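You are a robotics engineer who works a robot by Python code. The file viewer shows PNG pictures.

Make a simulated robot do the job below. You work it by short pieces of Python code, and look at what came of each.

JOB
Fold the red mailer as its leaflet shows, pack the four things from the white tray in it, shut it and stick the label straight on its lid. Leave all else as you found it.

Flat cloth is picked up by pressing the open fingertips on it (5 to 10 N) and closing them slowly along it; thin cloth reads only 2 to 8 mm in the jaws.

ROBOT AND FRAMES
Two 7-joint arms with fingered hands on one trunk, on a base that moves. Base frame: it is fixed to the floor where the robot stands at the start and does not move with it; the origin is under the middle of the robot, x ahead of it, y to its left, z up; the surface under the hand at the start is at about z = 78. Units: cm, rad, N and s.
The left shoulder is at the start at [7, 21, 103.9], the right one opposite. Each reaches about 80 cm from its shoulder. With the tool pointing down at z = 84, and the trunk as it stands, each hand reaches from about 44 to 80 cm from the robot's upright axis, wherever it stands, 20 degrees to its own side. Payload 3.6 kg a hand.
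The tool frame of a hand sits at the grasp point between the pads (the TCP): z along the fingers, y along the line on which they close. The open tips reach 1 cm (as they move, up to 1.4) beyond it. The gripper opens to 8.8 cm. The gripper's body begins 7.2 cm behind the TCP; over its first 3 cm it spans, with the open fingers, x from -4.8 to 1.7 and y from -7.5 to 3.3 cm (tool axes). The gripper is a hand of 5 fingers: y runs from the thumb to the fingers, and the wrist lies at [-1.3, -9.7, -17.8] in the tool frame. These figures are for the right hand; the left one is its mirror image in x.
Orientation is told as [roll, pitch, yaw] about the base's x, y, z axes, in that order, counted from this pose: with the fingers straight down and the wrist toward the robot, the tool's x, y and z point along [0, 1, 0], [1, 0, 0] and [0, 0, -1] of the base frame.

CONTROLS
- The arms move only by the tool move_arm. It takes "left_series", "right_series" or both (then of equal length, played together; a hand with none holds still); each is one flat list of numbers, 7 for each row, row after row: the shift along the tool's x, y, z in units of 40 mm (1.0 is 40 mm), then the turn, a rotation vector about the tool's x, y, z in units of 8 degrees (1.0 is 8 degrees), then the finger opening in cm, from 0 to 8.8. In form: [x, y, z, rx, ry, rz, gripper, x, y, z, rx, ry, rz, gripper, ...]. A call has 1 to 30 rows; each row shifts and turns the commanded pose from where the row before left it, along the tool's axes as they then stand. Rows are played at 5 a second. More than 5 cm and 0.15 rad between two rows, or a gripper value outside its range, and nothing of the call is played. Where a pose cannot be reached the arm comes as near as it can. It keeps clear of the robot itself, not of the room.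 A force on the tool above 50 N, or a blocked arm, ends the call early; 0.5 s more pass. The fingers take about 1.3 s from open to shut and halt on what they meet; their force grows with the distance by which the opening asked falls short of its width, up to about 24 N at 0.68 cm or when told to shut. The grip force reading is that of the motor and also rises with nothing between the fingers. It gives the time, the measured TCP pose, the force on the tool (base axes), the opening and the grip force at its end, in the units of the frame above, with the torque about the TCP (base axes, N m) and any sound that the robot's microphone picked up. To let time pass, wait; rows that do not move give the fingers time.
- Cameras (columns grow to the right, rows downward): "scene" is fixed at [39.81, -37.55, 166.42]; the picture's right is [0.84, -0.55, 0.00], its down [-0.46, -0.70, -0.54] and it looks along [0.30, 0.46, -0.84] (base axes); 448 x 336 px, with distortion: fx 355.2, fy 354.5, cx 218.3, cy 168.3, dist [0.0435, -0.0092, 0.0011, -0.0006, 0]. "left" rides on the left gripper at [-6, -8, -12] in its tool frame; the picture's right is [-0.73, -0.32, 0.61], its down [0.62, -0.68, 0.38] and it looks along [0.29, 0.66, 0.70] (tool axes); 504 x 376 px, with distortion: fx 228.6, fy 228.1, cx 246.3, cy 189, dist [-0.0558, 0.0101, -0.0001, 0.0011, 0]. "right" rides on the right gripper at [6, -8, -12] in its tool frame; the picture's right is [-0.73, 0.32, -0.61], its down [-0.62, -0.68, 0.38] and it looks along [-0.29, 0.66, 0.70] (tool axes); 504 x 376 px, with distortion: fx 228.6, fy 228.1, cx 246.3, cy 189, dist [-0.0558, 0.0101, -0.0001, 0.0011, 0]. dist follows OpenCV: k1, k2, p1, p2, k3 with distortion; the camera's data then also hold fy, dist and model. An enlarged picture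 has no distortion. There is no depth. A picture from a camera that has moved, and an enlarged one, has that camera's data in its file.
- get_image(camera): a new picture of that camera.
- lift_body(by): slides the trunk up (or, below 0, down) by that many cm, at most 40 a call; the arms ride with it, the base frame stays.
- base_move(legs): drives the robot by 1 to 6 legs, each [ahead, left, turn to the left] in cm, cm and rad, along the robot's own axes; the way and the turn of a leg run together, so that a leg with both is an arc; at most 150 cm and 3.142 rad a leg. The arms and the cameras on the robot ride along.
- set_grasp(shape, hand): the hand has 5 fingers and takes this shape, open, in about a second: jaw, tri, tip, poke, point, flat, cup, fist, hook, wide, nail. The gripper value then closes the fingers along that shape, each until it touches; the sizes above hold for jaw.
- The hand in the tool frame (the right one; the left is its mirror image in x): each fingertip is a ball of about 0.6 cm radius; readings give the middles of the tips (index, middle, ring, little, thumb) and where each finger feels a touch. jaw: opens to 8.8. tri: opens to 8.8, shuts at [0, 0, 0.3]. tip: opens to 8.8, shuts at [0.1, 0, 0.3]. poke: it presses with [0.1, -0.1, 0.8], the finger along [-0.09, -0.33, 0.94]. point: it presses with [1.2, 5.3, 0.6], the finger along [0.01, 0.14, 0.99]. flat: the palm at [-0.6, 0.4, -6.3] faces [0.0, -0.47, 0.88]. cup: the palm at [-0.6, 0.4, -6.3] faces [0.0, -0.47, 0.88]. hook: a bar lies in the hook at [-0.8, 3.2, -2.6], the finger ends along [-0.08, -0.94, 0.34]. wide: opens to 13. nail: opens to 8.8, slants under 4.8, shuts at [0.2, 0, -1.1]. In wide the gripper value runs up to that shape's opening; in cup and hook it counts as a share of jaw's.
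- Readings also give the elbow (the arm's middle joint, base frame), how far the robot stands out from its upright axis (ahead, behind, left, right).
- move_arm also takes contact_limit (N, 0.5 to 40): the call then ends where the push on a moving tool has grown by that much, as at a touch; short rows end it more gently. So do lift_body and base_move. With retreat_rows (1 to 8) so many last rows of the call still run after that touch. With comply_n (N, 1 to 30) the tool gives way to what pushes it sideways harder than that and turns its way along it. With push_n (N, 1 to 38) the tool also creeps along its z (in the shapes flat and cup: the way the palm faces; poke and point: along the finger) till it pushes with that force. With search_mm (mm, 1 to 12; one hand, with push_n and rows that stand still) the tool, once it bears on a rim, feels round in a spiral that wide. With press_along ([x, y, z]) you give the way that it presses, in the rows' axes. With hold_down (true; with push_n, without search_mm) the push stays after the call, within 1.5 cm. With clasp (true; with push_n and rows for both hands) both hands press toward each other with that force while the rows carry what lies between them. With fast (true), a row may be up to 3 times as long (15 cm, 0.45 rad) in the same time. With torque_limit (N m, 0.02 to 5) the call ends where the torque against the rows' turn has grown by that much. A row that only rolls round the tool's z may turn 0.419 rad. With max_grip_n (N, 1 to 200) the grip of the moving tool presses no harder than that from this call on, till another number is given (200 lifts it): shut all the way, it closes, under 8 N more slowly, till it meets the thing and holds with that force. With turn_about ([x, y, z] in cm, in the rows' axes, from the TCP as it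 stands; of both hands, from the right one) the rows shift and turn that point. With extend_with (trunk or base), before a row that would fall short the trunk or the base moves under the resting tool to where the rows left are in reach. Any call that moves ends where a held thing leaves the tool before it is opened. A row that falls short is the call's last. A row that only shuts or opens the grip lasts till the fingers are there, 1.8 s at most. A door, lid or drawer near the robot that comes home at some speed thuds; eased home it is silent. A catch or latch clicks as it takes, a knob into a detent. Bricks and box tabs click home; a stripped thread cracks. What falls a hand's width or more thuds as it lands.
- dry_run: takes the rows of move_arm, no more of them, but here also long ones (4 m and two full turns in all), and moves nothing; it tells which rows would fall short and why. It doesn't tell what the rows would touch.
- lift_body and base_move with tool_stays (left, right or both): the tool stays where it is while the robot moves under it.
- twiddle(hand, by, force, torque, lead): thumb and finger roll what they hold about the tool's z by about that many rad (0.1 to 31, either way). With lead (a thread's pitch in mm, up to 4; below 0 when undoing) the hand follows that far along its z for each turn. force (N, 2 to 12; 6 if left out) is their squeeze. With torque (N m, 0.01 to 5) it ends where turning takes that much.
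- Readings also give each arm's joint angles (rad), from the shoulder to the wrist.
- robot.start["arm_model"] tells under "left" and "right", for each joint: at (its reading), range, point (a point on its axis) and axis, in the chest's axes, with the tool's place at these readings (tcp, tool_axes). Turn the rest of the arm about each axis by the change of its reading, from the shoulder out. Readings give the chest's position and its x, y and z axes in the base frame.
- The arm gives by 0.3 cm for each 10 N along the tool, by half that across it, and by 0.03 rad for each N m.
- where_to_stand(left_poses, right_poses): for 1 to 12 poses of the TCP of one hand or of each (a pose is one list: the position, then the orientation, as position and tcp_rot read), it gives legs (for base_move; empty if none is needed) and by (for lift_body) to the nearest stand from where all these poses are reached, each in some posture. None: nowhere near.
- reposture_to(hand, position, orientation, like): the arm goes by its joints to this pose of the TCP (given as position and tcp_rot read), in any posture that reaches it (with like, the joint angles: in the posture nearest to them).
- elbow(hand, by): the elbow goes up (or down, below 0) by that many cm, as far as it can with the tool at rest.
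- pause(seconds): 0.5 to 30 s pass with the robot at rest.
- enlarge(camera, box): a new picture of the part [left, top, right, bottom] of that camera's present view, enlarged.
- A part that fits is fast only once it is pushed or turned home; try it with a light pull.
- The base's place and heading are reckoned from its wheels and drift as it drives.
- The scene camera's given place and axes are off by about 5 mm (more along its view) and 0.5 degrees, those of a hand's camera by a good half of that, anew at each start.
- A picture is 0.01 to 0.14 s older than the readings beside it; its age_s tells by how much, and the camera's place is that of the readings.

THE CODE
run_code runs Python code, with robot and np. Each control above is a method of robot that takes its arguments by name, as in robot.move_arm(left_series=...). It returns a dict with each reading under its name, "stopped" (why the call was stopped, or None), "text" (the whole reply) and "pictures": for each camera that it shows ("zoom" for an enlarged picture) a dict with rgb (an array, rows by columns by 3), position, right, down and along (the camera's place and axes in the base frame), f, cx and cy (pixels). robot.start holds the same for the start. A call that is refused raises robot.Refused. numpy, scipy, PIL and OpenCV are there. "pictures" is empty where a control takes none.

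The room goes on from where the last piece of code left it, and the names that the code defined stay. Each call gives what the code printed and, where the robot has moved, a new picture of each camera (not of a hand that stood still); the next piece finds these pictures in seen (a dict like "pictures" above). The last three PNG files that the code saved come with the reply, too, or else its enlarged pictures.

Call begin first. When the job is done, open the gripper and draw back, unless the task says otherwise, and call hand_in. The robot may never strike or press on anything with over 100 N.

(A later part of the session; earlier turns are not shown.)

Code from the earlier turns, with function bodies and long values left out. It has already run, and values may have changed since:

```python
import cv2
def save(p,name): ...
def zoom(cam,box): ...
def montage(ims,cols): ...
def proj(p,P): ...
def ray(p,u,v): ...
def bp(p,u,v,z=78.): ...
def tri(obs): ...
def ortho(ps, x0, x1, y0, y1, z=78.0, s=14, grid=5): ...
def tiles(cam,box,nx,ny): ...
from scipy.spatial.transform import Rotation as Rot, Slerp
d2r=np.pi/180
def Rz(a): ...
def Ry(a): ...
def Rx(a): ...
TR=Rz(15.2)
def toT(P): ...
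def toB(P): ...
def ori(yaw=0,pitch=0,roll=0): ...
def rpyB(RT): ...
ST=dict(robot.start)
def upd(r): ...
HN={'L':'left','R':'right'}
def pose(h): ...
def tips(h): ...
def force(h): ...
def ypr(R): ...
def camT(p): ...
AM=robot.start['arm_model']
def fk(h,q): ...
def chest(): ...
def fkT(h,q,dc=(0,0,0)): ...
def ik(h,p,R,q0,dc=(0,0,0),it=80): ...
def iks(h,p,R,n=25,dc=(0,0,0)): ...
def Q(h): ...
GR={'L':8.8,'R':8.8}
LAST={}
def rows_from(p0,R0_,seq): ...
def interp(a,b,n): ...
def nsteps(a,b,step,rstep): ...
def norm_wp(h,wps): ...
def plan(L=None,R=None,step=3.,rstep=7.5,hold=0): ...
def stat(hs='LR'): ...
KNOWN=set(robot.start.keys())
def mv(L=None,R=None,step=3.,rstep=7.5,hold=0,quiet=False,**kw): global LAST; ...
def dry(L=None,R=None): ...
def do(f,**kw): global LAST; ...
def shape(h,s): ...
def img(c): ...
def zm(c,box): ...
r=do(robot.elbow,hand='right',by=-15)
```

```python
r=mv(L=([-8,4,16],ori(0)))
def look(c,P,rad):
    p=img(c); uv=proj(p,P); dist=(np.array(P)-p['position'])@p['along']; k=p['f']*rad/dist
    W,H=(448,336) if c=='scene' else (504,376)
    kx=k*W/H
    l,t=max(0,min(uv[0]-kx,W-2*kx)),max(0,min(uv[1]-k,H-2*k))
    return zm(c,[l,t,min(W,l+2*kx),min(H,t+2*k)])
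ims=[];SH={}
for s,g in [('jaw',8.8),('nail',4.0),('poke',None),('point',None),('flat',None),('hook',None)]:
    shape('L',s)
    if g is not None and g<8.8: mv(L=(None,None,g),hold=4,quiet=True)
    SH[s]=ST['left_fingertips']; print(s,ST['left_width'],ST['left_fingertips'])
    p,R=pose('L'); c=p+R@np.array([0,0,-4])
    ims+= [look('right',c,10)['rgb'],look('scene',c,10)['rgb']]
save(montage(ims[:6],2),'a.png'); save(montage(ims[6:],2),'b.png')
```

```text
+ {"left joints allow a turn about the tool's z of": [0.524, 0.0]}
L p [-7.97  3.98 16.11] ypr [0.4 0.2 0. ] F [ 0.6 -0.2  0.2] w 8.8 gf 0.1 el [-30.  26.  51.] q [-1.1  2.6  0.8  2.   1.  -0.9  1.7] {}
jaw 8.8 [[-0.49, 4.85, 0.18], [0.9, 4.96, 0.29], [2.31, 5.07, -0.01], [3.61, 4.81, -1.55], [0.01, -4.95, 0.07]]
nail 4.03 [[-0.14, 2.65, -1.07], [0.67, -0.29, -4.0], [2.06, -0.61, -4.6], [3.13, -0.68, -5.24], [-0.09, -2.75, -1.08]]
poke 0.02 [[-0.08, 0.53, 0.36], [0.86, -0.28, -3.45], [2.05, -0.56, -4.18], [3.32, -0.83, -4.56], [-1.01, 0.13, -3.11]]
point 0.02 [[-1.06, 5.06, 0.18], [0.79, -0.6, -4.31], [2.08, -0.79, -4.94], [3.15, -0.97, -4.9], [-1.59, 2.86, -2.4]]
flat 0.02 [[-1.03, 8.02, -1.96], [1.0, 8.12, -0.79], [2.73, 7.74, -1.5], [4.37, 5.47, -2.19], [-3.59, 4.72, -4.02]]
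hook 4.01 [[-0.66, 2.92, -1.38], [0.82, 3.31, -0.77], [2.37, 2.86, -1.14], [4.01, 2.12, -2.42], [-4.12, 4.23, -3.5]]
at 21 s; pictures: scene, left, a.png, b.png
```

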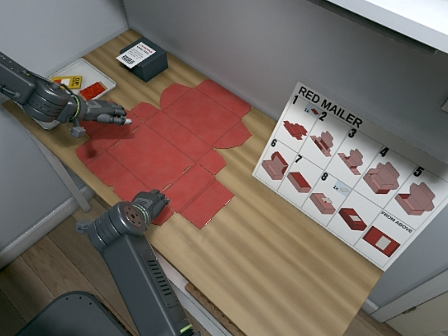

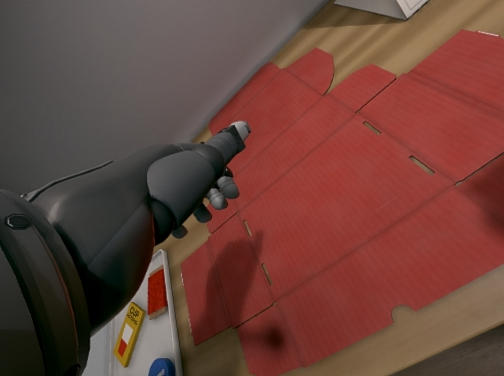

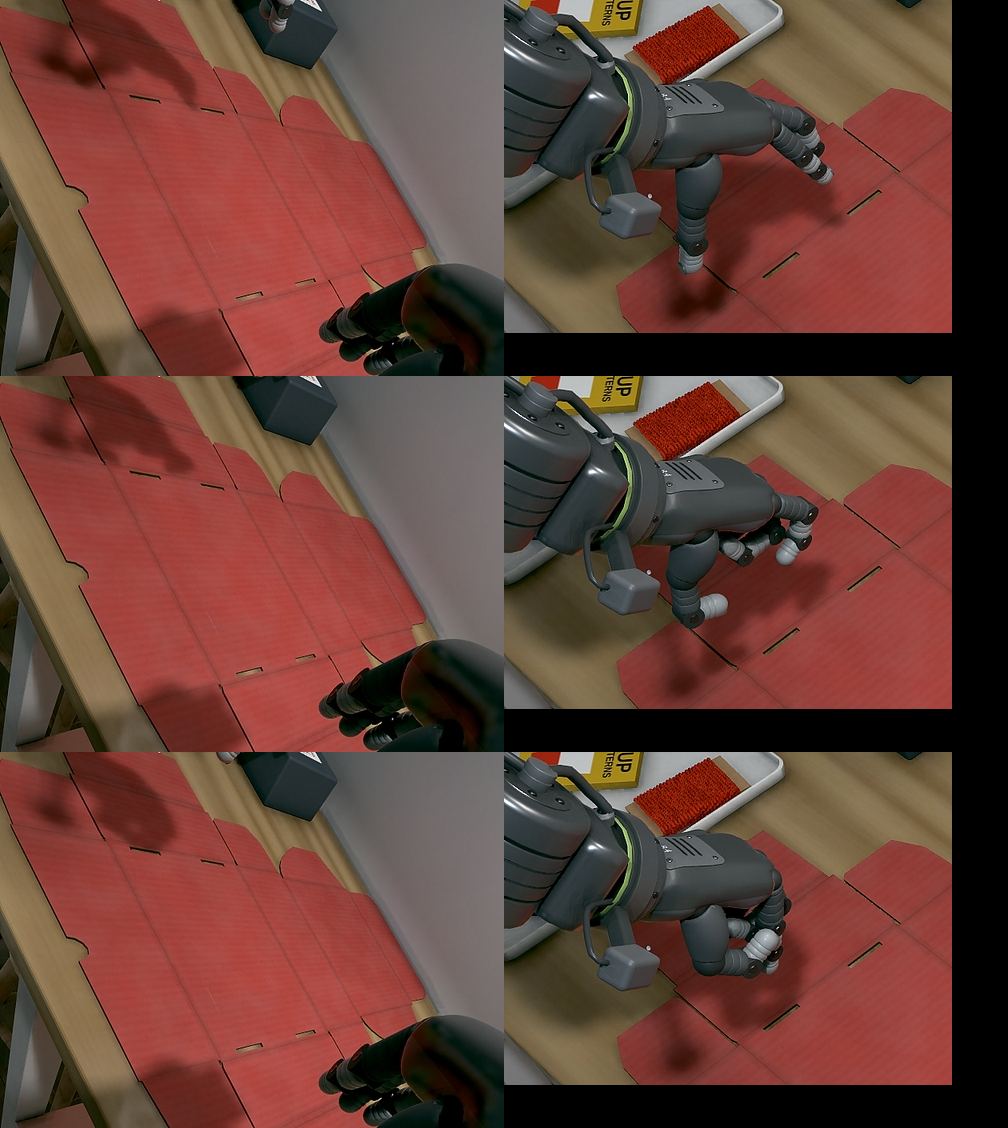

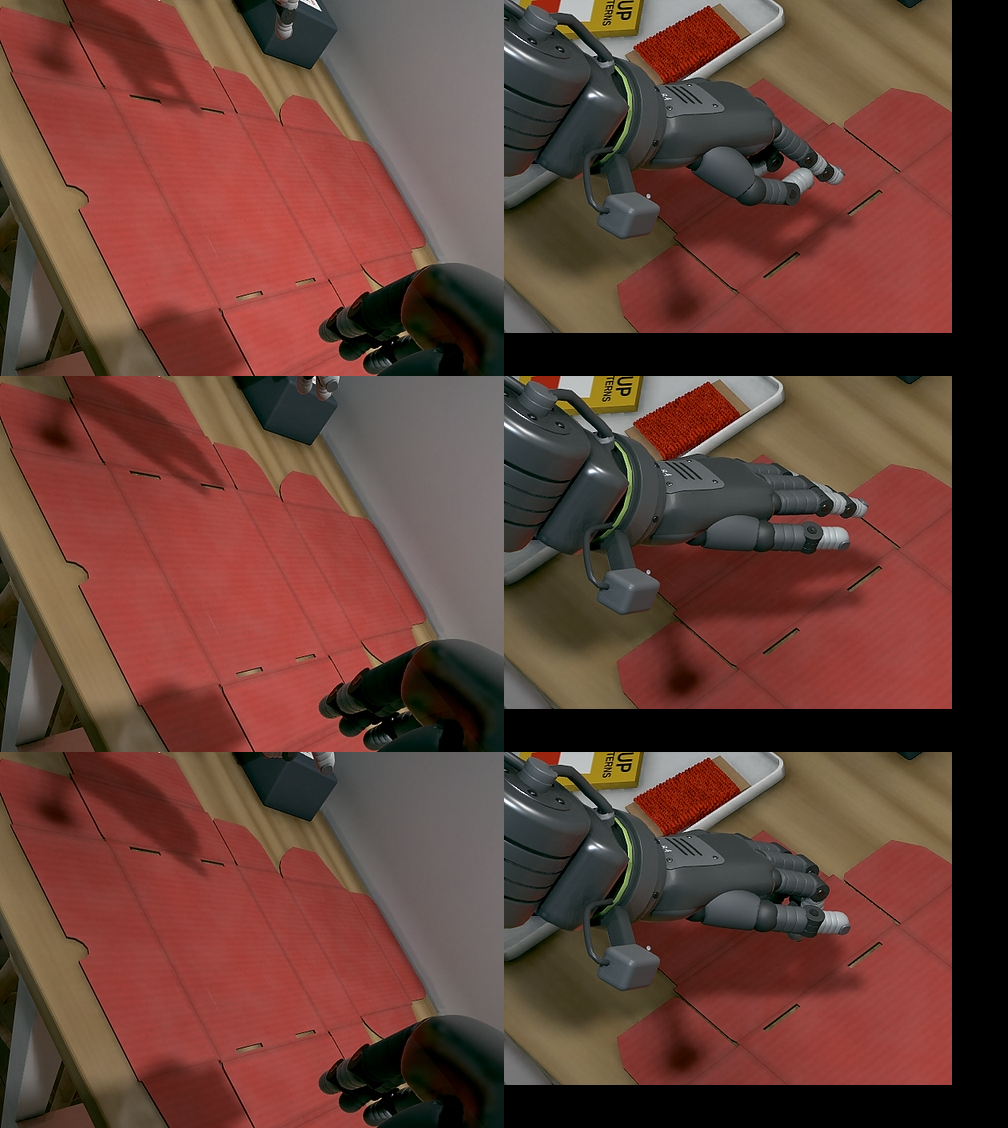

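```python
shape('L','jaw')
print(np.array(AM['left']['range']))
for h,p,R in(('L',[-16,10,20],ori(-25)),('R',[-16,-24,20],ori(25))):
    print(h)
    for o in iks(h,p,R,n=40): print(o[0],o[1],round(o[2],2))
```

```text
[[-1.15  2.97]
 [-0.4   2.57]
 [-2.57  2.57]
 [ 0.03  2.51]
 [-2.86  2.86]
 [-1.41  1.41]
 [-3.    3.  ]]
L
[ 0.66  1.02 -0.58  2.28 -2.13  1.39 -2.63] [-41.78  36.28  27.45] 0.02
[ 0.66  1.02 -0.58  2.28  1.01 -1.39  0.51] [-41.77  36.28  27.45] 0.02
[ 0.66  1.02 -0.58  2.28  1.01 -1.39  0.51] [-41.76  36.28  27.45] 0.02
[ 0.67  1.02 -0.59  2.28 -2.13  1.39 -2.63] [-41.76  36.37  27.64] 0.03
[ 0.7   1.05 -0.63  2.28 -2.12  1.36 -2.61] [-41.76  36.7   28.36] 0.05
[ 0.76  1.08 -0.71  2.28 -2.11  1.32 -2.59] [-41.75  37.2   29.59] 0.09
[ 0.97  1.17 -0.96  2.28  1.06 -1.21  0.62] [-41.69  38.25  33.04] 0.2
[ 0.98  1.17 -0.97  2.28 -2.08  1.21 -2.52] [-41.68  38.27  33.14] 0.21
[-1.13  1.97  1.    2.28  1.11 -0.85  0.84] [-40.96  38.34  44.34] 0.02
[-1.11  1.97  0.97  2.28  1.12 -0.84  0.85] [-40.93  38.27  44.66] 0.04
[ 2.15  1.13 -2.31  2.28 -2.03  0.78 -2.26] [-40.75  37.83  46.36] 0.23
[-0.89  2.05  0.72  2.28  1.11 -0.72  0.93] [-40.55  37.25  48.07] 0.23
[-0.75  2.16  0.53  2.28  1.09 -0.61  1.02] [-40.11  35.73  51.36] 0.23
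[-0.74  2.17  0.51  2.28  1.08 -0.59  1.04] [-40.06  35.51  51.76] 0.23
[-0.69  2.23  0.44  2.28 -2.08  0.53 -2.04] [-39.81  34.55  53.31] 0.23
[-0.63  2.31  0.35  2.28 -2.14  0.45 -1.94] [-39.44  32.98  55.4 ] 0.23
[-0.59  2.41  0.26  2.28  0.9  -0.36  1.36] [-39.    30.91  57.61] 0.16
[-0.59  2.42  0.26  2.28  0.89 -0.36  1.37] [-38.96  30.76  57.74] 0.15
[-0.55  2.55  0.17  2.28  0.63 -0.26  1.7 ] [-38.38  27.8   60.11] 0.02
R
[ 0.97  0.96 -0.97  2.31  0.93 -1.39  0.77] [-36.32 -54.74  29.98] 0.02
[ 0.97  0.96 -0.97  2.31 -2.21  1.39 -2.37] [-36.32 -54.74  29.98] 0.02
[ 0.98  0.96 -0.97  2.31 -2.21  1.39 -2.37] [-36.31 -54.74  29.99] 0.02
[ 0.98  0.96 -0.97  2.31 -2.21  1.39 -2.37] [-36.3  -54.76  30.04] 0.02
[ 0.99  0.96 -0.98  2.31  0.93 -1.39  0.77] [-36.29 -54.82  30.23] 0.03
[ 1.    0.97 -1.    2.31 -2.2   1.38 -2.36] [-36.26 -54.92  30.53] 0.04
[ 1.47  1.05 -1.53  2.31 -2.15  1.15 -2.2 ] [-35.7  -56.17  37.96] 0.2
[-1.13  2.17  1.    2.31  1.01 -0.89  1.14] [-35.24 -54.93  46.49] 0.02
[-0.97  2.25  0.81  2.31  1.   -0.79  1.23] [-35.12 -53.62  49.78] 0.18
[-0.97  2.25  0.81  2.31  1.   -0.78  1.23] [-35.12 -53.59  49.84] 0.19
[-0.96  2.25  0.8   2.31 -2.14  0.78 -1.91] [-35.12 -53.56  49.92] 0.19
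[-0.9   2.29  0.73  2.31  0.99 -0.73  1.28] [-35.08 -52.81  51.36] 0.2
[-0.83  2.35  0.64  2.31  0.97 -0.67  1.34] [-35.03 -51.67  53.19] 0.21
[ 2.32  0.78 -2.52  2.31 -2.18  0.65 -1.78] [-35.02 -51.39  53.59] 0.05
[-0.81  2.37  0.61  2.31  0.96 -0.64  1.37] [-35.02 -51.18  53.9 ] 0.19
[-0.81  2.37  0.61  2.31 -2.19  0.64 -1.77] [-35.02 -51.12  53.97] 0.19
[ 2.34  0.76 -2.55  2.31 -2.19  0.63 -1.76] [-35.01 -50.94  54.21] 0.02
[-0.72  2.48  0.49  2.31  0.89 -0.54  1.52] [-35.   -48.79  56.73] 0.09
at 22 s; pictures: scene, left
```

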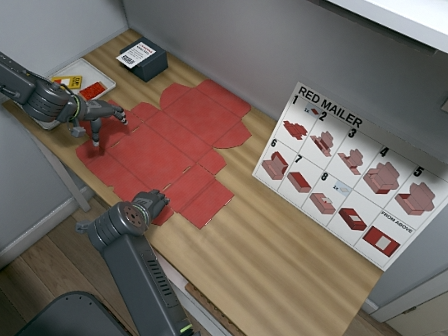

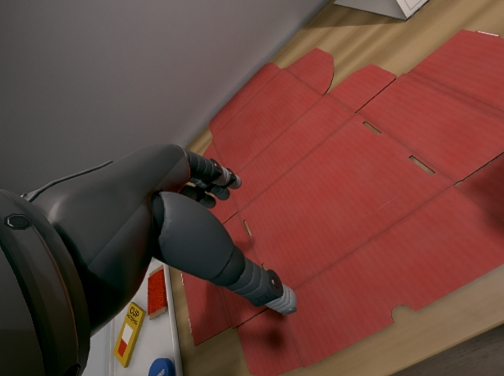

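```python
import itertools
rg=np.array(AM['right']['range'])
def best(h,p,R,dc=(0,0,0),n=10):
    rs=np.random.RandomState(1); out=[]
    for k in range(n):
        q0=np.array([.8,.8,-.8,1.8,.5,-.7,.5])+rs.randn(7)*np.array([.6,.4,.7,.3,.8,.5,.8])
        q,e,el=ik(h,np.array(p,float),R,np.clip(q0,rg[:,0]+.05,rg[:,1]-.05),dc,it=50)
        if e<3e-3: out.append((np.min(np.minimum(q-rg[:,0],rg[:,1]-q)),q,el))
    return max(out,key=lambda o:o[0]) if out else None
tests=[([-8,-6,1],ori(0)),([-8,-6,1],ori(45)),([-22,-6,1],ori(0)),([-8,-33,1],ori(90)),([-8,-18,6],ori(90,-40)),([-22,-6,-1],ori(0,-50)),([12,-20,1],ori(60)),([20,-10,1],ori(20)),([-8,-18,3],ori(45,25))]
for dz in (0,10,20):
    print('dz',dz)
    for p,R in tests:
        b=best('R',p,R,(0,0,dz)); print('  ',p,ypr(R).round(0), None if b is None else (round(b[0],2),b[1].round(1),b[2].round(0)))
```

```text
dz 0
   [-8, -6, 1] [0. 0. 0.] (np.float64(0.2), array([ 1.2,  0.2, -1.8,  1.5,  0.6, -1.2,  1.6]), array([-25., -34.,  29.]))
   [-8, -6, 1] [45.  0.  0.] (np.float64(0.71), array([ 1.2,  0.3, -1.7,  1.5,  0.8, -0.7,  0.7]), array([-26., -39.,  29.]))
   [-22, -6, 1] [0. 0. 0.] (np.float64(0.16), array([ 1.6, -0.1, -2.4,  1.9,  0.7, -1.2,  2.4]), array([-23., -26.,  39.]))
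   [-8, -33, 1] [90.  0.  0.] (np.float64(0.41), array([ 1.2,  0.8, -1.6,  1.2,  2.1, -1. , -1.5]), array([-32., -51.,  30.]))
   [-8, -18, 6] [ 90. -40.   0.] (np.float64(0.41), array([ 1.3,  0.6, -2. ,  1.1,  0.1,  1. ,  1. ]), array([-29., -46.,  30.]))
   [-22, -6, -1] [  0. -50.   0.] (np.float64(0.46), array([-0.2,  0.1, -0.9,  1.6, -1.7, -1. ,  1.7]), array([-58., -31.,   9.]))
   [12, -20, 1] [60.  0.  0.] None
   [20, -10, 1] [20.  0.  0.] None
   [-8, -18, 3] [45. 25. -0.] (np.float64(0.35), array([ 1.6,  0.3, -2.2,  1.4,  1.7, -0.8,  0.2]), array([-24., -39.,  39.]))
dz 10
   [-8, -6, 1] [0. 0. 0.] (np.float64(0.4), array([ 1. ,  0.1, -1.9,  1.2,  0.4, -1. ,  1.7]), array([-27., -31.,  33.]))
   [-8, -6, 1] [45.  0.  0.] (np.float64(0.64), array([ 0.9,  0.2, -1.6,  1.2,  0.7, -0.6,  0.5]), array([-29., -35.,  31.]))
   [-22, -6, 1] [0. 0. 0.] (np.float64(0.27), array([-0.1, -0.1, -0.7,  1.7, -0.6, -1.1,  0.7]), array([-55., -25.,  19.]))
   [-8, -33, 1] [90.  0.  0.] (np.float64(0.47), array([ 1. ,  0.6, -1.7,  0.8,  2.3, -0.9, -1.8]), array([-30., -46.,  36.]))
   [-8, -18, 6] [ 90. -40.   0.] (np.float64(0.12), array([ 0.9,  0.3, -1.7,  0.5, -0.1,  1.3,  0.9]), array([-30., -38.,  32.]))
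   [-22, -6, -1] [  0. -50.   0.] (np.float64(0.32), array([-0.2, -0.1, -0.8,  1.1, -2.1, -1. ,  2.1]), array([-57., -27.,  19.]))
   [12, -20, 1] [60.  0.  0.] None
   [20, -10, 1] [20.  0.  0.] None
   [-8, -18, 3] [45. 25. -0.] (np.float64(0.47), array([ 1.1,  0.3, -1.7,  1.1,  1.2, -0.9,  0.1]), array([-27., -38.,  36.]))
dz 20
   [-8, -6, 1] [0. 0. 0.] (np.float64(0.22), array([ 0.7, -0.2, -1.4,  0.5, -0. , -0.7,  1.4]), array([-35., -23.,  37.]))
   [-8, -6, 1] [45.  0.  0.] (np.float64(0.33), array([ 0.8, -0.1, -1.7,  0.4,  1.4, -0.2, -0.2]), array([-32., -26.,  38.]))
   [-22, -6, 1] [0. 0. 0.] (np.float64(0.39), array([ 0.2,  0.1, -1.1,  1.2, -0.4, -1. ,  1.3]), array([-46., -30.,  30.]))
   [-8, -33, 1] [90.  0.  0.] None
   [-8, -18, 6] [ 90. -40.   0.] None
   [-22, -6, -1] [  0. -50.   0.] None
   [12, -20, 1] [60.  0.  0.] None
   [20, -10, 1] [20.  0.  0.] None
   [-8, -18, 3] [45. 25. -0.] (np.float64(0.43), array([ 0.8,  0. , -1.3,  0.5,  1.1, -0.8, -0.3]), array([-30., -29.,  40.]))
at 22 s; pictures: none, as the robot has not moved
```

```python
def repost(h,p,R,like=None):
    a=dict(hand=HN[h],position=toB(p).tolist(),orientation=rpyB(R))
    if like is not None: a['like']=[float(x) for x in like]
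    r=do(robot.reposture_to,**a); stat(h); return r
mv(L=([-14,10,26],ori(-25)),R=([-16,-28,26],ori(30)))
pl,Rl=np.array([-12,10,22.]),ori(-30,-15)
q,e,el=ik('L',pl,Rl,[1,1,-1,2.2,1,-1,.6]); print(q,e,el)
repost('L',pl,Rl,q)
pr,Rr_=np.array([-12,-30,22.]),ori(30,-15)
q,e,el=ik('R',pr,Rr_,[1,1,-1,2.2,1,-1,.6]); print(q,e,el)
repost('R',pr,Rr_,q)
```

```text
+ {"left joints allow a turn about the tool's z of": [1.92, -1.222], "right joints allow a turn about the tool's z of": [2.094, -0.175]}
L p [-14.27  10.01  26.03] ypr [-24.7  -0.4   0.2] F [-0.2 -0.1 -0.2] w 8.48 gf 0.1 el [-42.  36.  54.] q [-0.6  2.2  0.6  2.2  1.4 -0.7  0.8] {}
R p [-15.78 -28.    25.83] ypr [29.8  0.3 -0.1] F [-0.1 -0.4  0.2] w 8.8 gf 0.0 el [-39. -58.  37.] q [ 1.3  1.2 -1.1  2.3 -1.9  1.3 -2.5] {}
  off L [-0.27  0.01  0.03] 0.5
  off R [ 0.22 -0.   -0.17] 0.4
[ 0.93  1.24 -0.96  2.23  1.01 -0.86  0.52] 1.0521043915465116e-05 [-43.44  39.24  33.73]
L p [-12.04  10.05  21.95] ypr [-30.  -15.1  -0.1] F [0.2 0.6 0.5] w 8.48 gf 0.0 el [-43.  40.  33.] q [ 0.9  1.2 -0.9  2.2  1.  -0.9  0.5] {}
[ 0.92  1.26 -0.95  2.25  0.99 -0.86  0.54] 1.2245702018643711e-05 [-43.15 -59.56  34.  ]
R p [-12.07 -30.1   22.12] ypr [ 30.  -15.   -0.1] F [-0.3 -0.3  0.6] w 8.8 gf 0.0 el [-44. -60.  34.] q [ 0.9  1.3 -0.9  2.3  1.  -0.9  0.5] {}
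at 31 s; pictures: scene, right, left
```

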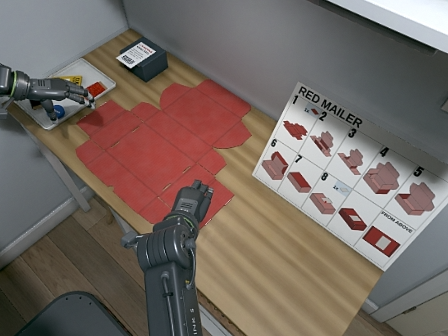

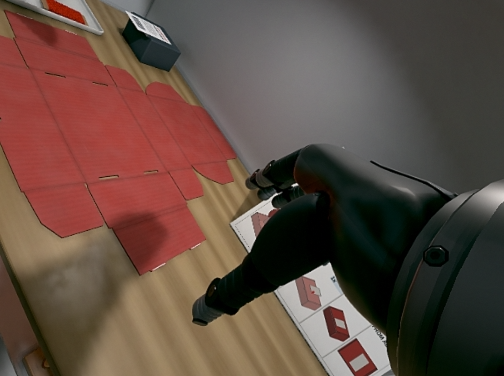

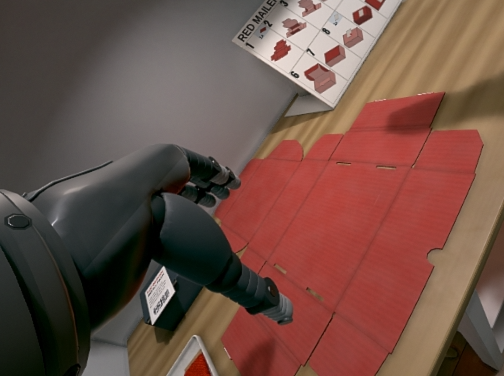

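```python
shape('R','poke'); shape('L','poke'); GR['L']=GR['R']=0.
def tipto(h,P,R,off):  # TCP position so that tool point off sits at P
    return np.array(P,float)-R@np.array(off,float)
def IX(h): return np.array(ST[HN[h]+'_fingertips'][0])
def TH(h): return np.array(ST[HN[h]+'_fingertips'][4])
def touch(h,dvec,lim=2.,step=.2):
    p,R=pose(h); r=mv(**{h:(p+np.array(dvec,float),R)},step=step,contact_limit=lim,quiet=True)
    print(h,'touch:',r['stopped'],'tip',tips(h)[0],'F',force(h),{k:v for k,v in r.items() if 'touch' in k}); return r
R_=ori(30)
mv(R=(tipto('R',[-13,-26,2.5],R_,IX('R')),R_))
touch('R',[0,0,-3]); r=do(robot.pause,seconds=.5); print(tips('R')[0],force('R'))
mv(R=[(pose('R')[0]+[0,0,3],R_),(tipto('R',[-3,-6,2.5],R_,IX('R')),R_)])
touch('R',[0,0,-3]); r=do(robot.pause,seconds=.5); print(tips('R')[0],force('R')); print(r['text'])
mv(R=(pose('R')[0]+[0,0,5],R_))
```

```text
+ {"right joints allow a turn about the tool's z of": [0.698, -2.618]}
R p [-12.4  -25.89   2.39] ypr [30.1 -0.2  0. ] F [ 0.2  0.1 -1.2] w 0.02 gf 0.1 el [-39. -54.  25.] q [ 0.7  0.9 -1.2  1.9  0.7 -0.9  0.6] {}
R touch: stopped in row 12 (right hand): the force on the tool changed by as much as was asked; the commanded pose now lies on the row's line, as far along as the tool got tip [-12.88 -26.     0.75] F [-0.11  0.34  0.4 ] {}
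[-12.94 -26.03   0.78] [-0.11 -0.8  -0.3 ]
  + {"right joints allow a turn about the tool's z of": [1.571, -1.222]}
R p [-2.19 -6.02  2.43] ypr [30.2  0.4  0. ] F [-0.7  0.6 -0.6] w 0.02 gf 0.1 el [-29. -35.  22.] q [ 0.9  0.2 -1.2  1.3  0.6 -1.   0.5] {}
R touch: stopped in row 9 (right hand): the force on the tool changed by as much as was asked; the commanded pose now lies on the row's line, as far along as the tool got tip [-3.03 -5.82  1.01] F [-0.11  0.75  0.2 ] {}
[-3.04 -5.83  1.01] [0.93 0.37 0.4 ]
clock: 45.5
left_position: [41.99, 32.07, 99.99]
left_tcp_rot: [-0.001, -0.263, -0.258]
left_ft_force: [0.1, -0.7, 0.4]
left_mean force: [0.17, 0.37, 0.17]
left_ft_torque: [-0.02, 0.0, 0.01]
left_width: 0.0
left_finger_force: 0.0
left_shape: poke
left_fingertips: [[-0.28, 0.08, 0.25], [0.76, -0.34, -3.92], [2.0, -0.56, -4.71], [3.16, -0.68, -5.13], [-0.47, -0.3, -3.38]]
left_joint angles: [0.909, 1.232, -0.941, 2.241, 0.991, -0.869, 0.529]
left_elbow: [3.97, 52.35, 111.7]
right_position: [55.53, 19.49, 79.01]
right_tcp_rot: [-0.003, 0.005, 0.789]
right_ft_force: [0.8, 0.6, 0.4]
right_mean force: [-0.08, -0.02, -0.21]
right_ft_torque: [-0.01, 0.0, 0.01]
right_width: 0.02
right_finger_force: 0.1
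right_shape: poke
right_fingertips: [[0.3, -0.74, 0.0], [-0.72, -0.27, -3.89], [-2.11, -0.66, -4.66], [-3.13, -0.76, -5.29], [1.14, 0.43, -2.99]]
right_joint angles: [0.911, 0.197, -1.218, 1.239, 0.59, -0.951, 0.531]
right_elbow: [37.1, -14.79, 100.17]
trunk travel left (down, up): [-71.6, 22.4]
robot x, y, heading: [-0.28, 0.29, 0.272]
stands out: [63.2, 26.7, 56.5, 31.7]
chest position: [0.34, 0.17, 117.98]
chest axes: [[0.9623, 0.2721, -0.0028], [-0.2721, 0.9623, -0.0012], [0.0024, 0.0019, 1.0]]
  + {"right joints allow a turn about the tool's z of": [1.571, -1.222]}
R p [-2.2  -5.9   6.02] ypr [30.1 -0.1  0. ] F [-0.1  0.9 -0.5] w 0.02 gf 0.0 el [-28. -35.  23.] q [ 1.   0.2 -1.2  1.4  0.6 -1.1  0.5] {}
at 47 s; pictures: scene, right, left
```

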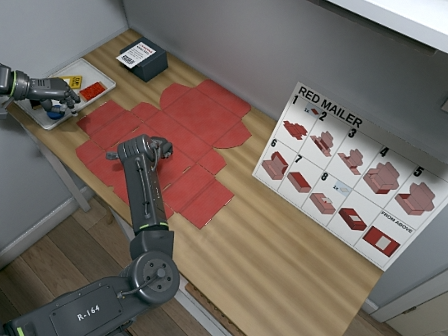

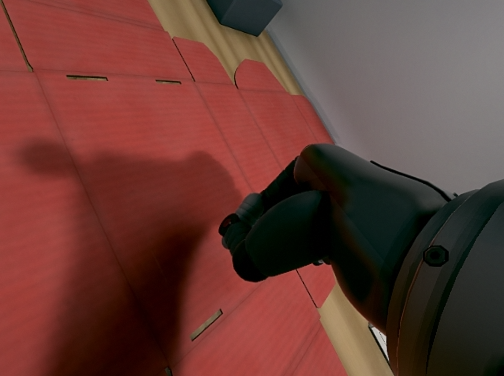

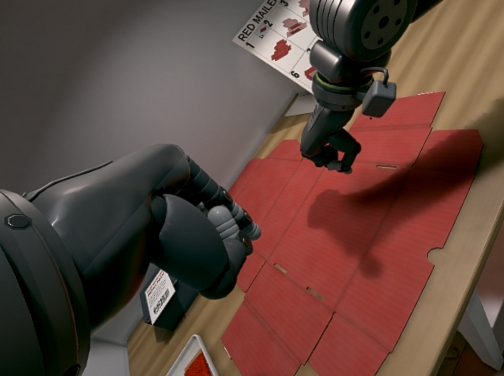

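```python
r=do(robot.pause,seconds=1); print(ST['right_fingertips'],ST['left_fingertips'])
R_=ori(30)
mv(R=(tipto('R',[-3,-6,1.5],R_,IX('R')),R_),quiet=True)
p0=pose('R')[0]
for k in range(8):
    r=mv(R=(pose('R')[0]+[0,0,-.2],R_),hold=3,quiet=True)
    print(pose('R')[0],IX('R'),tips('R')[0],ST.get('right_mean force'),{k:v for k,v in r.items() if 'touch' in k or 'feel' in k})
    if force('R')[2]>9: break
mv(R=(pose('R')[0]+[0,0,4],R_),hold=3); print(IX('R'))
```

```text
[[0.3, -0.74, 0.0], [-0.72, -0.27, -3.89], [-2.11, -0.66, -4.66], [-3.13, -0.76, -5.29], [1.14, 0.43, -2.99]] [[-0.28, 0.08, 0.25], [0.76, -0.34, -3.92], [2.0, -0.56, -4.71], [3.16, -0.68, -5.13], [-0.47, -0.3, -3.38]]
[-2.29 -5.84  1.44] [ 0.3  -0.74  0.  ] [-3.08 -5.95  1.44] [-0.27, 0.19, 0.01] {}
[-2.2  -5.7   1.25] [ 0.3  -0.74  0.  ] [-2.99 -5.82  1.25] [0.11, -0.11, -0.06] {}
[-2.22 -5.83  0.82] [ 0.39 -0.9  -0.05] [-3.19 -5.94  0.86] [-0.26, 0.05, -0.17] {}
[-2.25 -5.81  0.8 ] [ 0.32 -0.76 -0.14] [-3.07 -5.92  0.94] [-0.48, -0.04, 4.62] {'right_touch': [[0.53, -0.56, 0.57], None, None, None, None]}
[-2.42 -5.78  1.25] [0.24 0.   0.18] [-2.54 -5.57  1.07] [-4.82, -3.34, 15.47] {'right_touch': [[0.33, 0.17, 0.89], None, None, None, None]}
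  + {'left_mean force': [-0.03, -0.09, 0.06], 'right_mean force': [-0.47, -0.34, 0.37], "right joints allow a turn about the tool's z of": [0.698, -1.222]}
R p [-2.09 -5.85  4.53] ypr [29.9  0.1  0.2] F [-0.1 -0.9 -0.5] w 0.02 gf 0.1 el [-28. -35.  23.] q [ 0.9  0.2 -1.2  1.3  0.6 -1.   0.6] {}
  off R [ 0.33 -0.07 -0.72] 0.2
[0.18 0.07 0.31]
at 58 s; pictures: scene, right
```

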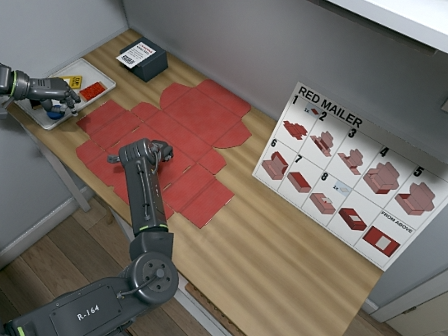

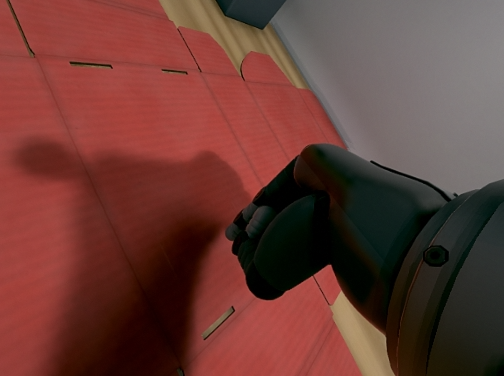

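```python
CMD={}
def sync(hs='LR'):
    for h in hs: CMD[h]=pose(h)
sync()
def norm_wp(h,wps):
    p,R=CMD[h]; cur=(p,R,GR[h]); out=[cur]
    if isinstance(wps,tuple): wps=[wps]
    for w in wps:
        w=tuple(w)+(None,)*(3-len(w))
        cur=(cur[0] if w[0] is None else np.array(w[0],float),cur[1] if w[1] is None else w[1],cur[2] if w[2] is None else w[2]); out.append(cur)
    return out
def touches(h):
    t=LAST.get(HN[h]+'_touch'); 
    if not t: return None
    p,R=pose(h); return {n:(p+R@np.array(x)).round(1).tolist() for n,x in zip('imrlt',t) if x is not None}
def stat(hs='LR'):
    for h in hs:
        n=HN[h];p,R=pose(h); mf=LAST.get(n+'_mean force')
        print(h,'p',p,'ypr',ypr(R).round(1),('Fm',(np.array(mf)@TR).round(1).tolist()) if mf is not None else ('F',force(h).round(1).tolist()),'w',ST[n+'_width'],'gf',ST[n+'_finger_force'],'el',toT(ST[n+'_elbow']).round(0),'q',Q(h).round(1),touches(h) or '')
def mv(L=None,R=None,step=3.,rstep=7.5,hold=0,quiet=False,**kw):
    global LAST
    W,seq=plan(L,R,step,rstep,hold)
    rows={h:rows_from(W[h][0][0],W[h][0][1],seq[h]) for h in W}
    N=len(next(iter(rows.values()))); nch=int(np.ceil(N/30)); cs=int(np.ceil(N/nch))
    for i in range(0,N,cs):
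        a={HN[h]+'_series':[float(x) for r_ in rows[h][i:i+cs] for x in r_] for h in rows}
        r=robot.move_arm(**a,**kw); upd(r); LAST=r
        for h in rows:
            e=seq[h][min(i+cs,N)-1]; GR[h]=e[2]; CMD[h]=(e[0],e[1])
        ex={k:v for k,v in r.items() if k not in KNOWN and k not in('pictures','text') and not any(s in k for s in('mean force','_touch','allow a turn'))}
        if ex: print('  +',ex)
        if r['stopped']:
            print('  STOP:',r['stopped']); sync(''.join(W)); break
        if 'push_n' in kw or 'comply_n' in kw: sync(''.join(W))
    if not quiet: stat(''.join(W))
    for h in W:
        e=pose(h)[0]-CMD[h][0]; ea=Rot.from_matrix(pose(h)[1].T@CMD[h][1]).magnitude()/d2r
        if np.linalg.norm(e)>.4 or ea>2: print('  off',h,e,round(ea,1))
    if ST['stands out'][2]>58.5: print('  LEFT REACH',ST['stands out'])
    return r
def repost(h,p,R,like=None):
    a=dict(hand=HN[h],position=toB(p).tolist(),orientation=rpyB(R))
    if like is not None: a['like']=[float(x) for x in like]
    r=do(robot.reposture_to,**a); CMD[h]=(np.array(p,float),R); stat(h); return r
def P_(h): return CMD[h][0].copy()
def R_of(h): return CMD[h][1]
CAL=[]
def grab(h):
    c=HN[h]; box=[0,0,300,376] if h=='R' else [204,0,504,376]
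    CAL.append(dict(h=h,pose=pose(h),full=img(c),tiles=[camT(t) for t in tiles(c,box,2,3)]))
for p,R in [([-6,-14,10],ori(10)),([-2,-16,12],ori(-25,0,0)),([0,-20,12],ori(50,0,-20)),([-6,-8,18],ori(20,10,-15)),([-10,-26,14],ori(20,-20,0))]:
    mv(R=(p,R),hold=2); grab('R')
mv(R=([-16,-38,18],ori(30,-10)),quiet=True)
for p,R in [([-6,10,10],ori(-10)),([-4,10,12],ori(15,0,0)),([-2,12,12],ori(-45,0,20)),([-6,4,18],ori(-20,10,15)),([-10,12,14],ori(-20,-20,0))]:
    mv(L=(p,R),hold=2); grab('L')
ST_T=[camT(t) for t in tiles('scene',[15,25,275,245],3,3)]
save(montage([cv2.resize(c['full']['rgb'],None,fx=.6,fy=.6,interpolation=cv2.INTER_AREA) for c in CAL],4),'a.png')
```

```text
R p [ -6.17 -14.09  10.  ] ypr [ 9.8 -0.1 -0.3] ('Fm', [-0.7, -0.0, 0.1]) w 0.02 gf 0.1 el [-29. -43.  25.] q [ 1.   0.5 -1.2  1.8  0.5 -1.4  1. ] 
R p [ -2.14 -15.99  12.12] ypr [-25.4   0.1  -0.3] ('Fm', [0.2, -0.4, -0.1]) w 0.02 gf 0.0 el [-24. -38.  37.] q [ 1.5  0.4 -1.8  1.6  0.9 -1.4  1.8] 
R p [ -0.15 -19.91  11.96] ypr [ 49.8   0.2 -20. ] ('Fm', [-0.1, -0.0, -0.1]) w 0.02 gf 0.1 el [-27. -45.  42.] q [ 1.7  0.6 -2.1  1.6  0.9 -0.6  0.6] 
R p [-6.16 -7.79 18.06] ypr [ 19.8  10.3 -15.2] ('Fm', [-0.0, -0.0, 0.3]) w 0.02 gf 0.1 el [-24. -33.  46.] q [ 1.8  0.2 -1.9  1.6  1.3 -1.2  1. ] 
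R p [-10.09 -25.79  13.76] ypr [ 19.9 -19.8  -0.4] ('Fm', [0.1, -0.0, 0.1]) w 0.02 gf 0.1 el [-36. -56.  39.] q [ 1.6  1.1 -2.1  2.2  0.2 -0.8  1.5] 
L p [-5.92  9.94 10.06] ypr [-9.9  0.1  0.1] ('Fm', [1.0, 0.5, -0.7]) w 0.0 gf 0.1 el [-37.  33.  27.] q [ 0.9  0.9 -1.   1.9  0.7 -1.2  0.8] 
L p [-4.07  9.92 12.06] ypr [15.2  0.1  0.1] ('Fm', [-0.5, 0.6, -0.5]) w 0.0 gf 0.1 el [-33.  31.  29.] q [ 1.1  0.8 -1.2  1.8  0.6 -1.4  1.2] 
L p [-1.89 11.92 12.05] ypr [-45.   -0.1  20. ] ('Fm', [0.5, -0.5, 0.3]) w 0.0 gf 0.1 el [-35.  34.  33.] q [ 1.2  0.9 -1.4  1.7  1.  -0.8  0.1] 
L p [-6.02  3.75 17.8 ] ypr [-19.7  10.1  15.1] ('Fm', [-0.2, 0.0, 0.0]) w 0.0 gf 0.0 el [-28.  28.  38.] q [ 1.5  0.7 -1.6  1.8  1.  -1.4  0.7] 
L p [-10.04  11.95  14.07] ypr [-20.1 -20.1  -0.1] ('Fm', [-0.4, 0.4, 0.3]) w 0.0 gf 0.1 el [-43.  40.  35.] q [ 1.1  1.3 -1.5  2.2  0.4 -0.6  1.1]
at 79 s; pictures: scene, right, left, a.png
```

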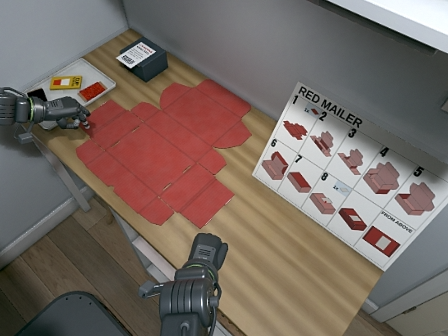

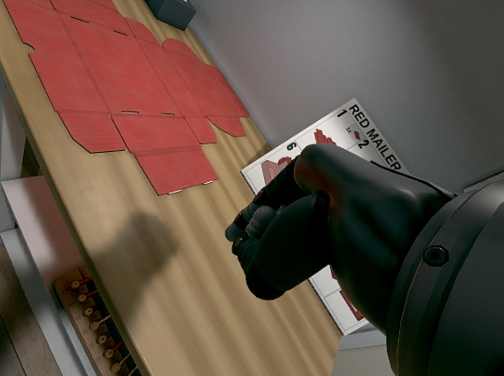

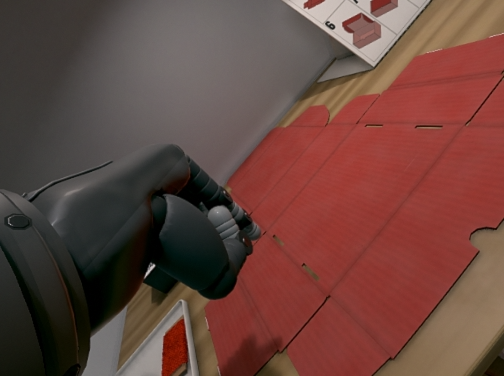

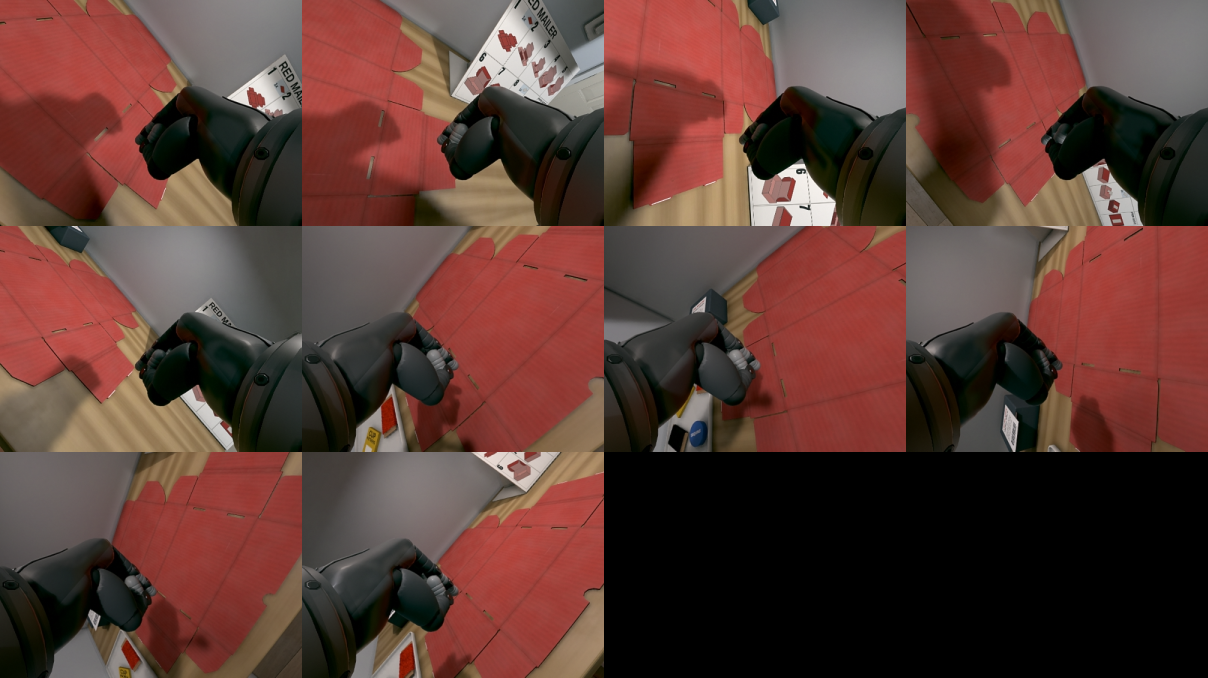

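```python
REF=ortho(ST_T,-20,40,-32,32,z=.3,s=20,grid=0)
save(ortho(ST_T,-20,40,-32,32,z=.3,s=20,grid=5),'a.png')
```

```text
at 79 s; pictures: a.png
```

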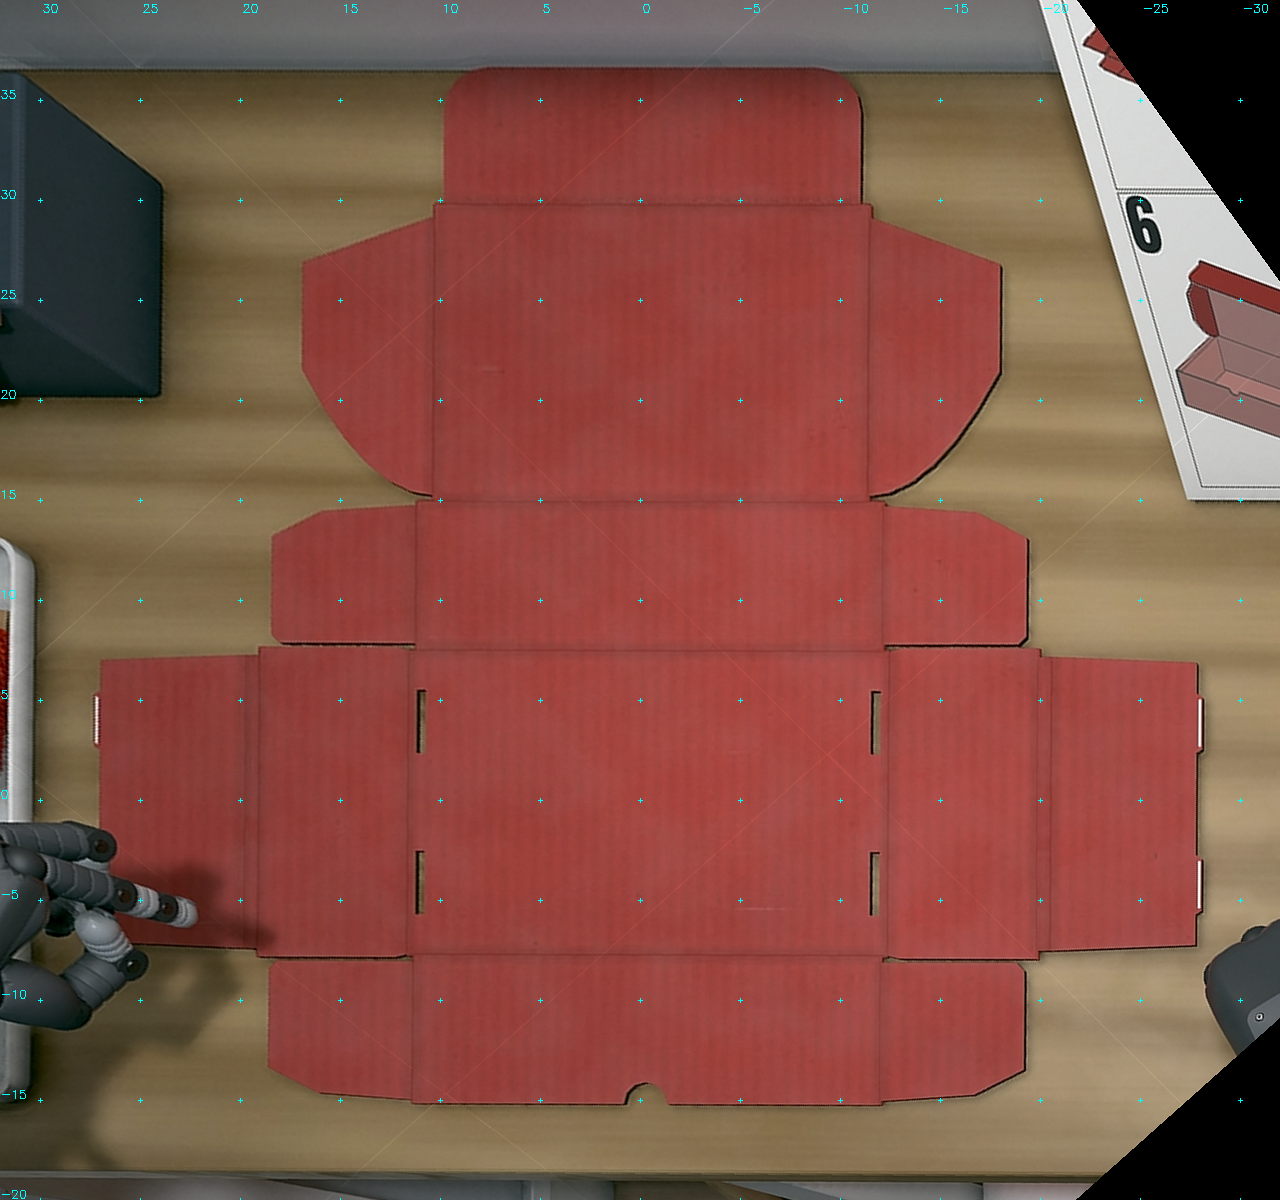

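```python
from scipy.optimize import least_squares
fp=[(421,722),(420,882),(876,722),(875,883),(647,1088),(272,536),(280,640),(259,648),(101,661),(1028,541),(1024,640),(1041,651),(1198,664),(1196,945),(1039,958),(1025,1070),(882,1103),(412,1102),(269,1067),(258,957),(302,264),(434,208),(872,208),(1001,266),(430,498),(875,498),(850,75),(455,75)]
FP=np.array([[40-(r_+.5)/20,32-(c+.5)/20,.3] for c,r_ in fp])
def red(im):
    f=im.astype(np.float32)+3; return cv2.GaussianBlur(np.clip((f[...,0]-f[...,1])/(f[...,0]+f[...,1]),0.1,.36),(0,0),1.2)
def match(ps,P,w=1.7,sr=1.3):
    t=ortho(ST_T,P[0]-w,P[0]+w+1e-6,P[1]-w,P[1]+w+1e-6,z=.3,s=20,grid=0)
    i=ortho(ps,P[0]-w-sr,P[0]+w+sr+1e-6,P[1]-w-sr,P[1]+w+sr+1e-6,z=.3,s=20,grid=0)
    if (i.max(-1)<35).mean()>.03: return None
    m=cv2.matchTemplate(red(i),red(t),cv2.TM_CCOEFF_NORMED); _,sc,_,(x,y)=cv2.minMaxLoc(m)
    if sc<.8 or min(x,y)==0 or max(x,y)>=m.shape[0]-1: return None
    return P+np.array([sr-y/20,sr-x/20,0])
OBS=[]
for ci,c in enumerate(CAL):
    n=0
    for k,P in enumerate(FP):
        if np.linalg.norm(P-c['full']['position'])>50: continue
        M=match(c['tiles'],P)
        if M is not None: OBS.append((ci,k,M)); n+=1
    print(ci,n,np.mean([o[2]-FP[o[1]] for o in OBS if o[0]==ci],0))
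def camax(p): return np.array([p['right'],p['down'],p['along']]).T
def corr(p,x):
    q=dict(p); A=camax(p); q['position']=p['position']+A@x[:3]; A2=A@Rot.from_rotvec(x[3:]*d2r).as_matrix()
    q['right'],q['down'],q['along']=A2.T; return q
def hit(p,x,M):
    A=camax(p); d=A@Rot.from_rotvec(x[3:]*d2r).as_matrix()@np.linalg.solve(A,M-p['position']); o=p['position']+A@x[:3]
    return o+d*(.3-o[2])/d[2]
def res(x,full=False):
    xs,xl,xr=x[:6],x[6:12],x[12:18]; out=[]
    for ci,k,M in OBS:
        c=CAL[ci]; out.append((hit(c['full'],xl if c['h']=='L' else xr,M)-hit(ST_T[0],xs,FP[k]))[:2])
    if full: return np.array(out)
    return np.r_[np.ravel(out)/.15,xs/[1,1,1,.7,.7,.7],xl/.3,xr/.3]
sol=least_squares(res,np.zeros(18),loss='soft_l1'); X=sol.x; print(X.reshape(3,6)); e=res(X,True); print(e.std(0),res(X*0,True).std(0))
for ci in range(10): print(ci,e[[o[0]==ci for o in OBS]].mean(0),e[[o[0]==ci for o in OBS]].std(0))
print(np.array([hit(ST_T[0],X[:6],P) for P in FP[:5]]))
```

```text
0 6 [-0.48  0.97  0.  ]
1 6 [-0.31  1.09  0.  ]
2 7 [-0.24  0.55  0.  ]
3 9 [-0.39  0.82  0.  ]
4 9 [-0.73  0.68  0.  ]
5 4 [0.11 1.16 0.  ]
numpy/_core/fromnumeric.py:3860: RuntimeWarning: Mean of empty slice.
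  return _methods._mean(a, axis=axis, dtype=dtype,
numpy/_core/_methods.py:144: RuntimeWarning: invalid value encountered in scalar divide
  ret = ret.dtype.type(ret / rcount)
6 0 nan
7 7 [0.34 1.07 0.  ]
8 3 [-0.03  1.18  0.  ]
9 6 [0.51 1.03 0.  ]
[[-0.21 -0.67 -0.41 -0.02 -0.21 -0.15]
 [-0.   -0.02 -0.14  0.    0.27  0.18]
 [ 0.01 -0.26 -0.08  0.09  0.51  0.19]]
[0.08 0.07] [0.43 0.23]
0 [0.03 0.07] [0.02 0.03]
1 [ 0.03 -0.08] [0.03 0.03]
2 [ 0.04 -0.  ] [0.04 0.07]
3 [0.01 0.02] [0.05 0.06]
4 [-0.1  -0.01] [0.06 0.07]
5 [-0.06 -0.05] [0.03 0.01]
code17:36: RuntimeWarning: Mean of empty slice.
  for ci in range(10): print(ci,e[[o[0]==ci for o in OBS]].mean(0),e[[o[0]==ci for o in OBS]].std(0))
numpy/_core/_methods.py:136: RuntimeWarning: invalid value encountered in divide
  ret = um.true_divide(
numpy/_core/_methods.py:222: RuntimeWarning: Degrees of freedom <= 0 for slice
  ret = _var(a, axis=axis, dtype=dtype, out=out, ddof=ddof,
numpy/_core/_methods.py:180: RuntimeWarning: invalid value encountered in divide
  arrmean = um.true_divide(arrmean, div, out=arrmean,
numpy/_core/_methods.py:211: RuntimeWarning: invalid value encountered in divide
  ret = um.true_divide(
6 [nan nan] [nan nan]
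7 [ 0.02 -0.01] [0.04 0.05]
8 [-0.17  0.1 ] [0.05 0.03]
9 [ 0.07 -0.  ] [0.04 0.05]
[[  3.88  12.11   0.3 ]
 [ -4.19  12.14   0.3 ]
 [  3.96 -10.84   0.3 ]
 [ -4.15 -10.81   0.3 ]
 [-14.53   0.65   0.3 ]]
at 79 s; pictures: none, as the robot has not moved
```

```python
XC={'scene':X[:6].copy(),'left':X[6:12].copy(),'right':X[12:18].copy()}
def img(c): return corr(camT(robot.get_image(camera=c)['pictures'][c]),XC[c])
def zm(c,box): return corr(camT(zoom(c,box)),XC[c])
def view(c,P,rad,size=520,asp=1.0,marks=None,n=1):
    # upright virtual view of point P from camera c
    p=img(c); P=np.array(P,float); o=p['position']; a=P-o; D=np.linalg.norm(a); a/=D
    rt=np.cross(a,[0,0,1.]); 
    if np.linalg.norm(rt)<.15: rt=np.cross(a,[1,0,0.])
    rt/=np.linalg.norm(rt); dn=np.cross(a,rt); f=size/2*D/rad; Wd=int(size*asp)
    v=dict(position=o,right=rt,down=dn,along=a,f=f,cx=Wd/2,cy=size/2)
    uu,vv=np.meshgrid(np.arange(Wd),np.arange(size)); PP=o+((uu-Wd/2)/f)[...,None]*rt+((vv-size/2)/f)[...,None]*dn+a
    uv=proj(p,PP); H,W=p['rgb'].shape[:2]
    ok=(uv[...,0]>=0)&(uv[...,0]<W)&(uv[...,1]>=0)&(uv[...,1]<H)&(((PP-o)@p['along'])/np.linalg.norm(PP-o,axis=-1)>.5)
    out=np.zeros((size,Wd,3),np.uint8)
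    if ok.sum()>50:
        l,t=np.maximum(uv[ok].min(0)-2,0); r_,b=np.minimum(uv[ok].max(0)+2,[W,H])
        if r_-l<40: l=max(0,l-20); r_=min(W,r_+20)
        if b-t<40: t=max(0,t-20); b=min(H,b+20)
        ps=[p]+([zm(c,[l,t,r_,b])] if n==1 else [corr(camT(z),XC[c]) for z in tiles(c,[l,t,r_,b],n,n)])
        for z in ps:
            u2=proj(z,PP).astype(np.float32); h,w=z['rgb'].shape[:2]
            m=ok&(u2[...,0]>=1)&(u2[...,0]<=w-2)&(u2[...,1]>=1)&(u2[...,1]<=h-2)
            out[m]=cv2.remap(np.ascontiguousarray(z['rgb']),u2[...,0],u2[...,1],cv2.INTER_CUBIC)[m]
    v['rgb']=out
    if marks is not None:
        for m in np.atleast_2d(marks):
            x,y=proj(v,m); cv2.circle(out,(int(x),int(y)),2,(0,255,0),-1)
    return v
def show(vs,name='a.png',cols=None):
    save(montage([v['rgb'] if isinstance(v,dict) else v for v in vs],cols or len(vs)),name)
shape('R','nail'); sync('R')
mv(R=([-14.5,-8,3],ori(0),4.0),L=([-12,9,5],ori(-50,-15)),hold=4)
print(ST['right_fingertips'])
show([view('left',P_('R')+[0,0,2],7,marks=tips('R')[[0,4]]),view('right',P_('R')+[0,0,0],6),view('scene',P_('R')+[0,0,2],8)])
```

```text
L p [-11.96   8.85   5.17] ypr [-49.9 -14.8  -0. ] ('Fm', [-0.1, 0.2, -0.1]) w 0.0 gf 0.1 el [-37.  37.  37.] q [ 1.5  1.1 -2.2  1.9  0.9 -0.1  0.4] 
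R p [-14.58  -7.89   3.12] ypr [-0.1 -0.1  0.2] ('Fm', [0.2, 0.1, -0.2]) w 4.1 gf 0.0 el [-23. -35.  34.] q [ 1.4  0.2 -2.1  1.8  0.6 -1.3  2. ] 
[[0.07, 2.64, -1.04], [-0.62, -0.32, -3.95], [-2.07, -0.6, -4.57], [-3.13, -0.76, -5.29], [0.1, -2.76, -1.28]]
at 84 s; pictures: scene, right, left, a.png
```

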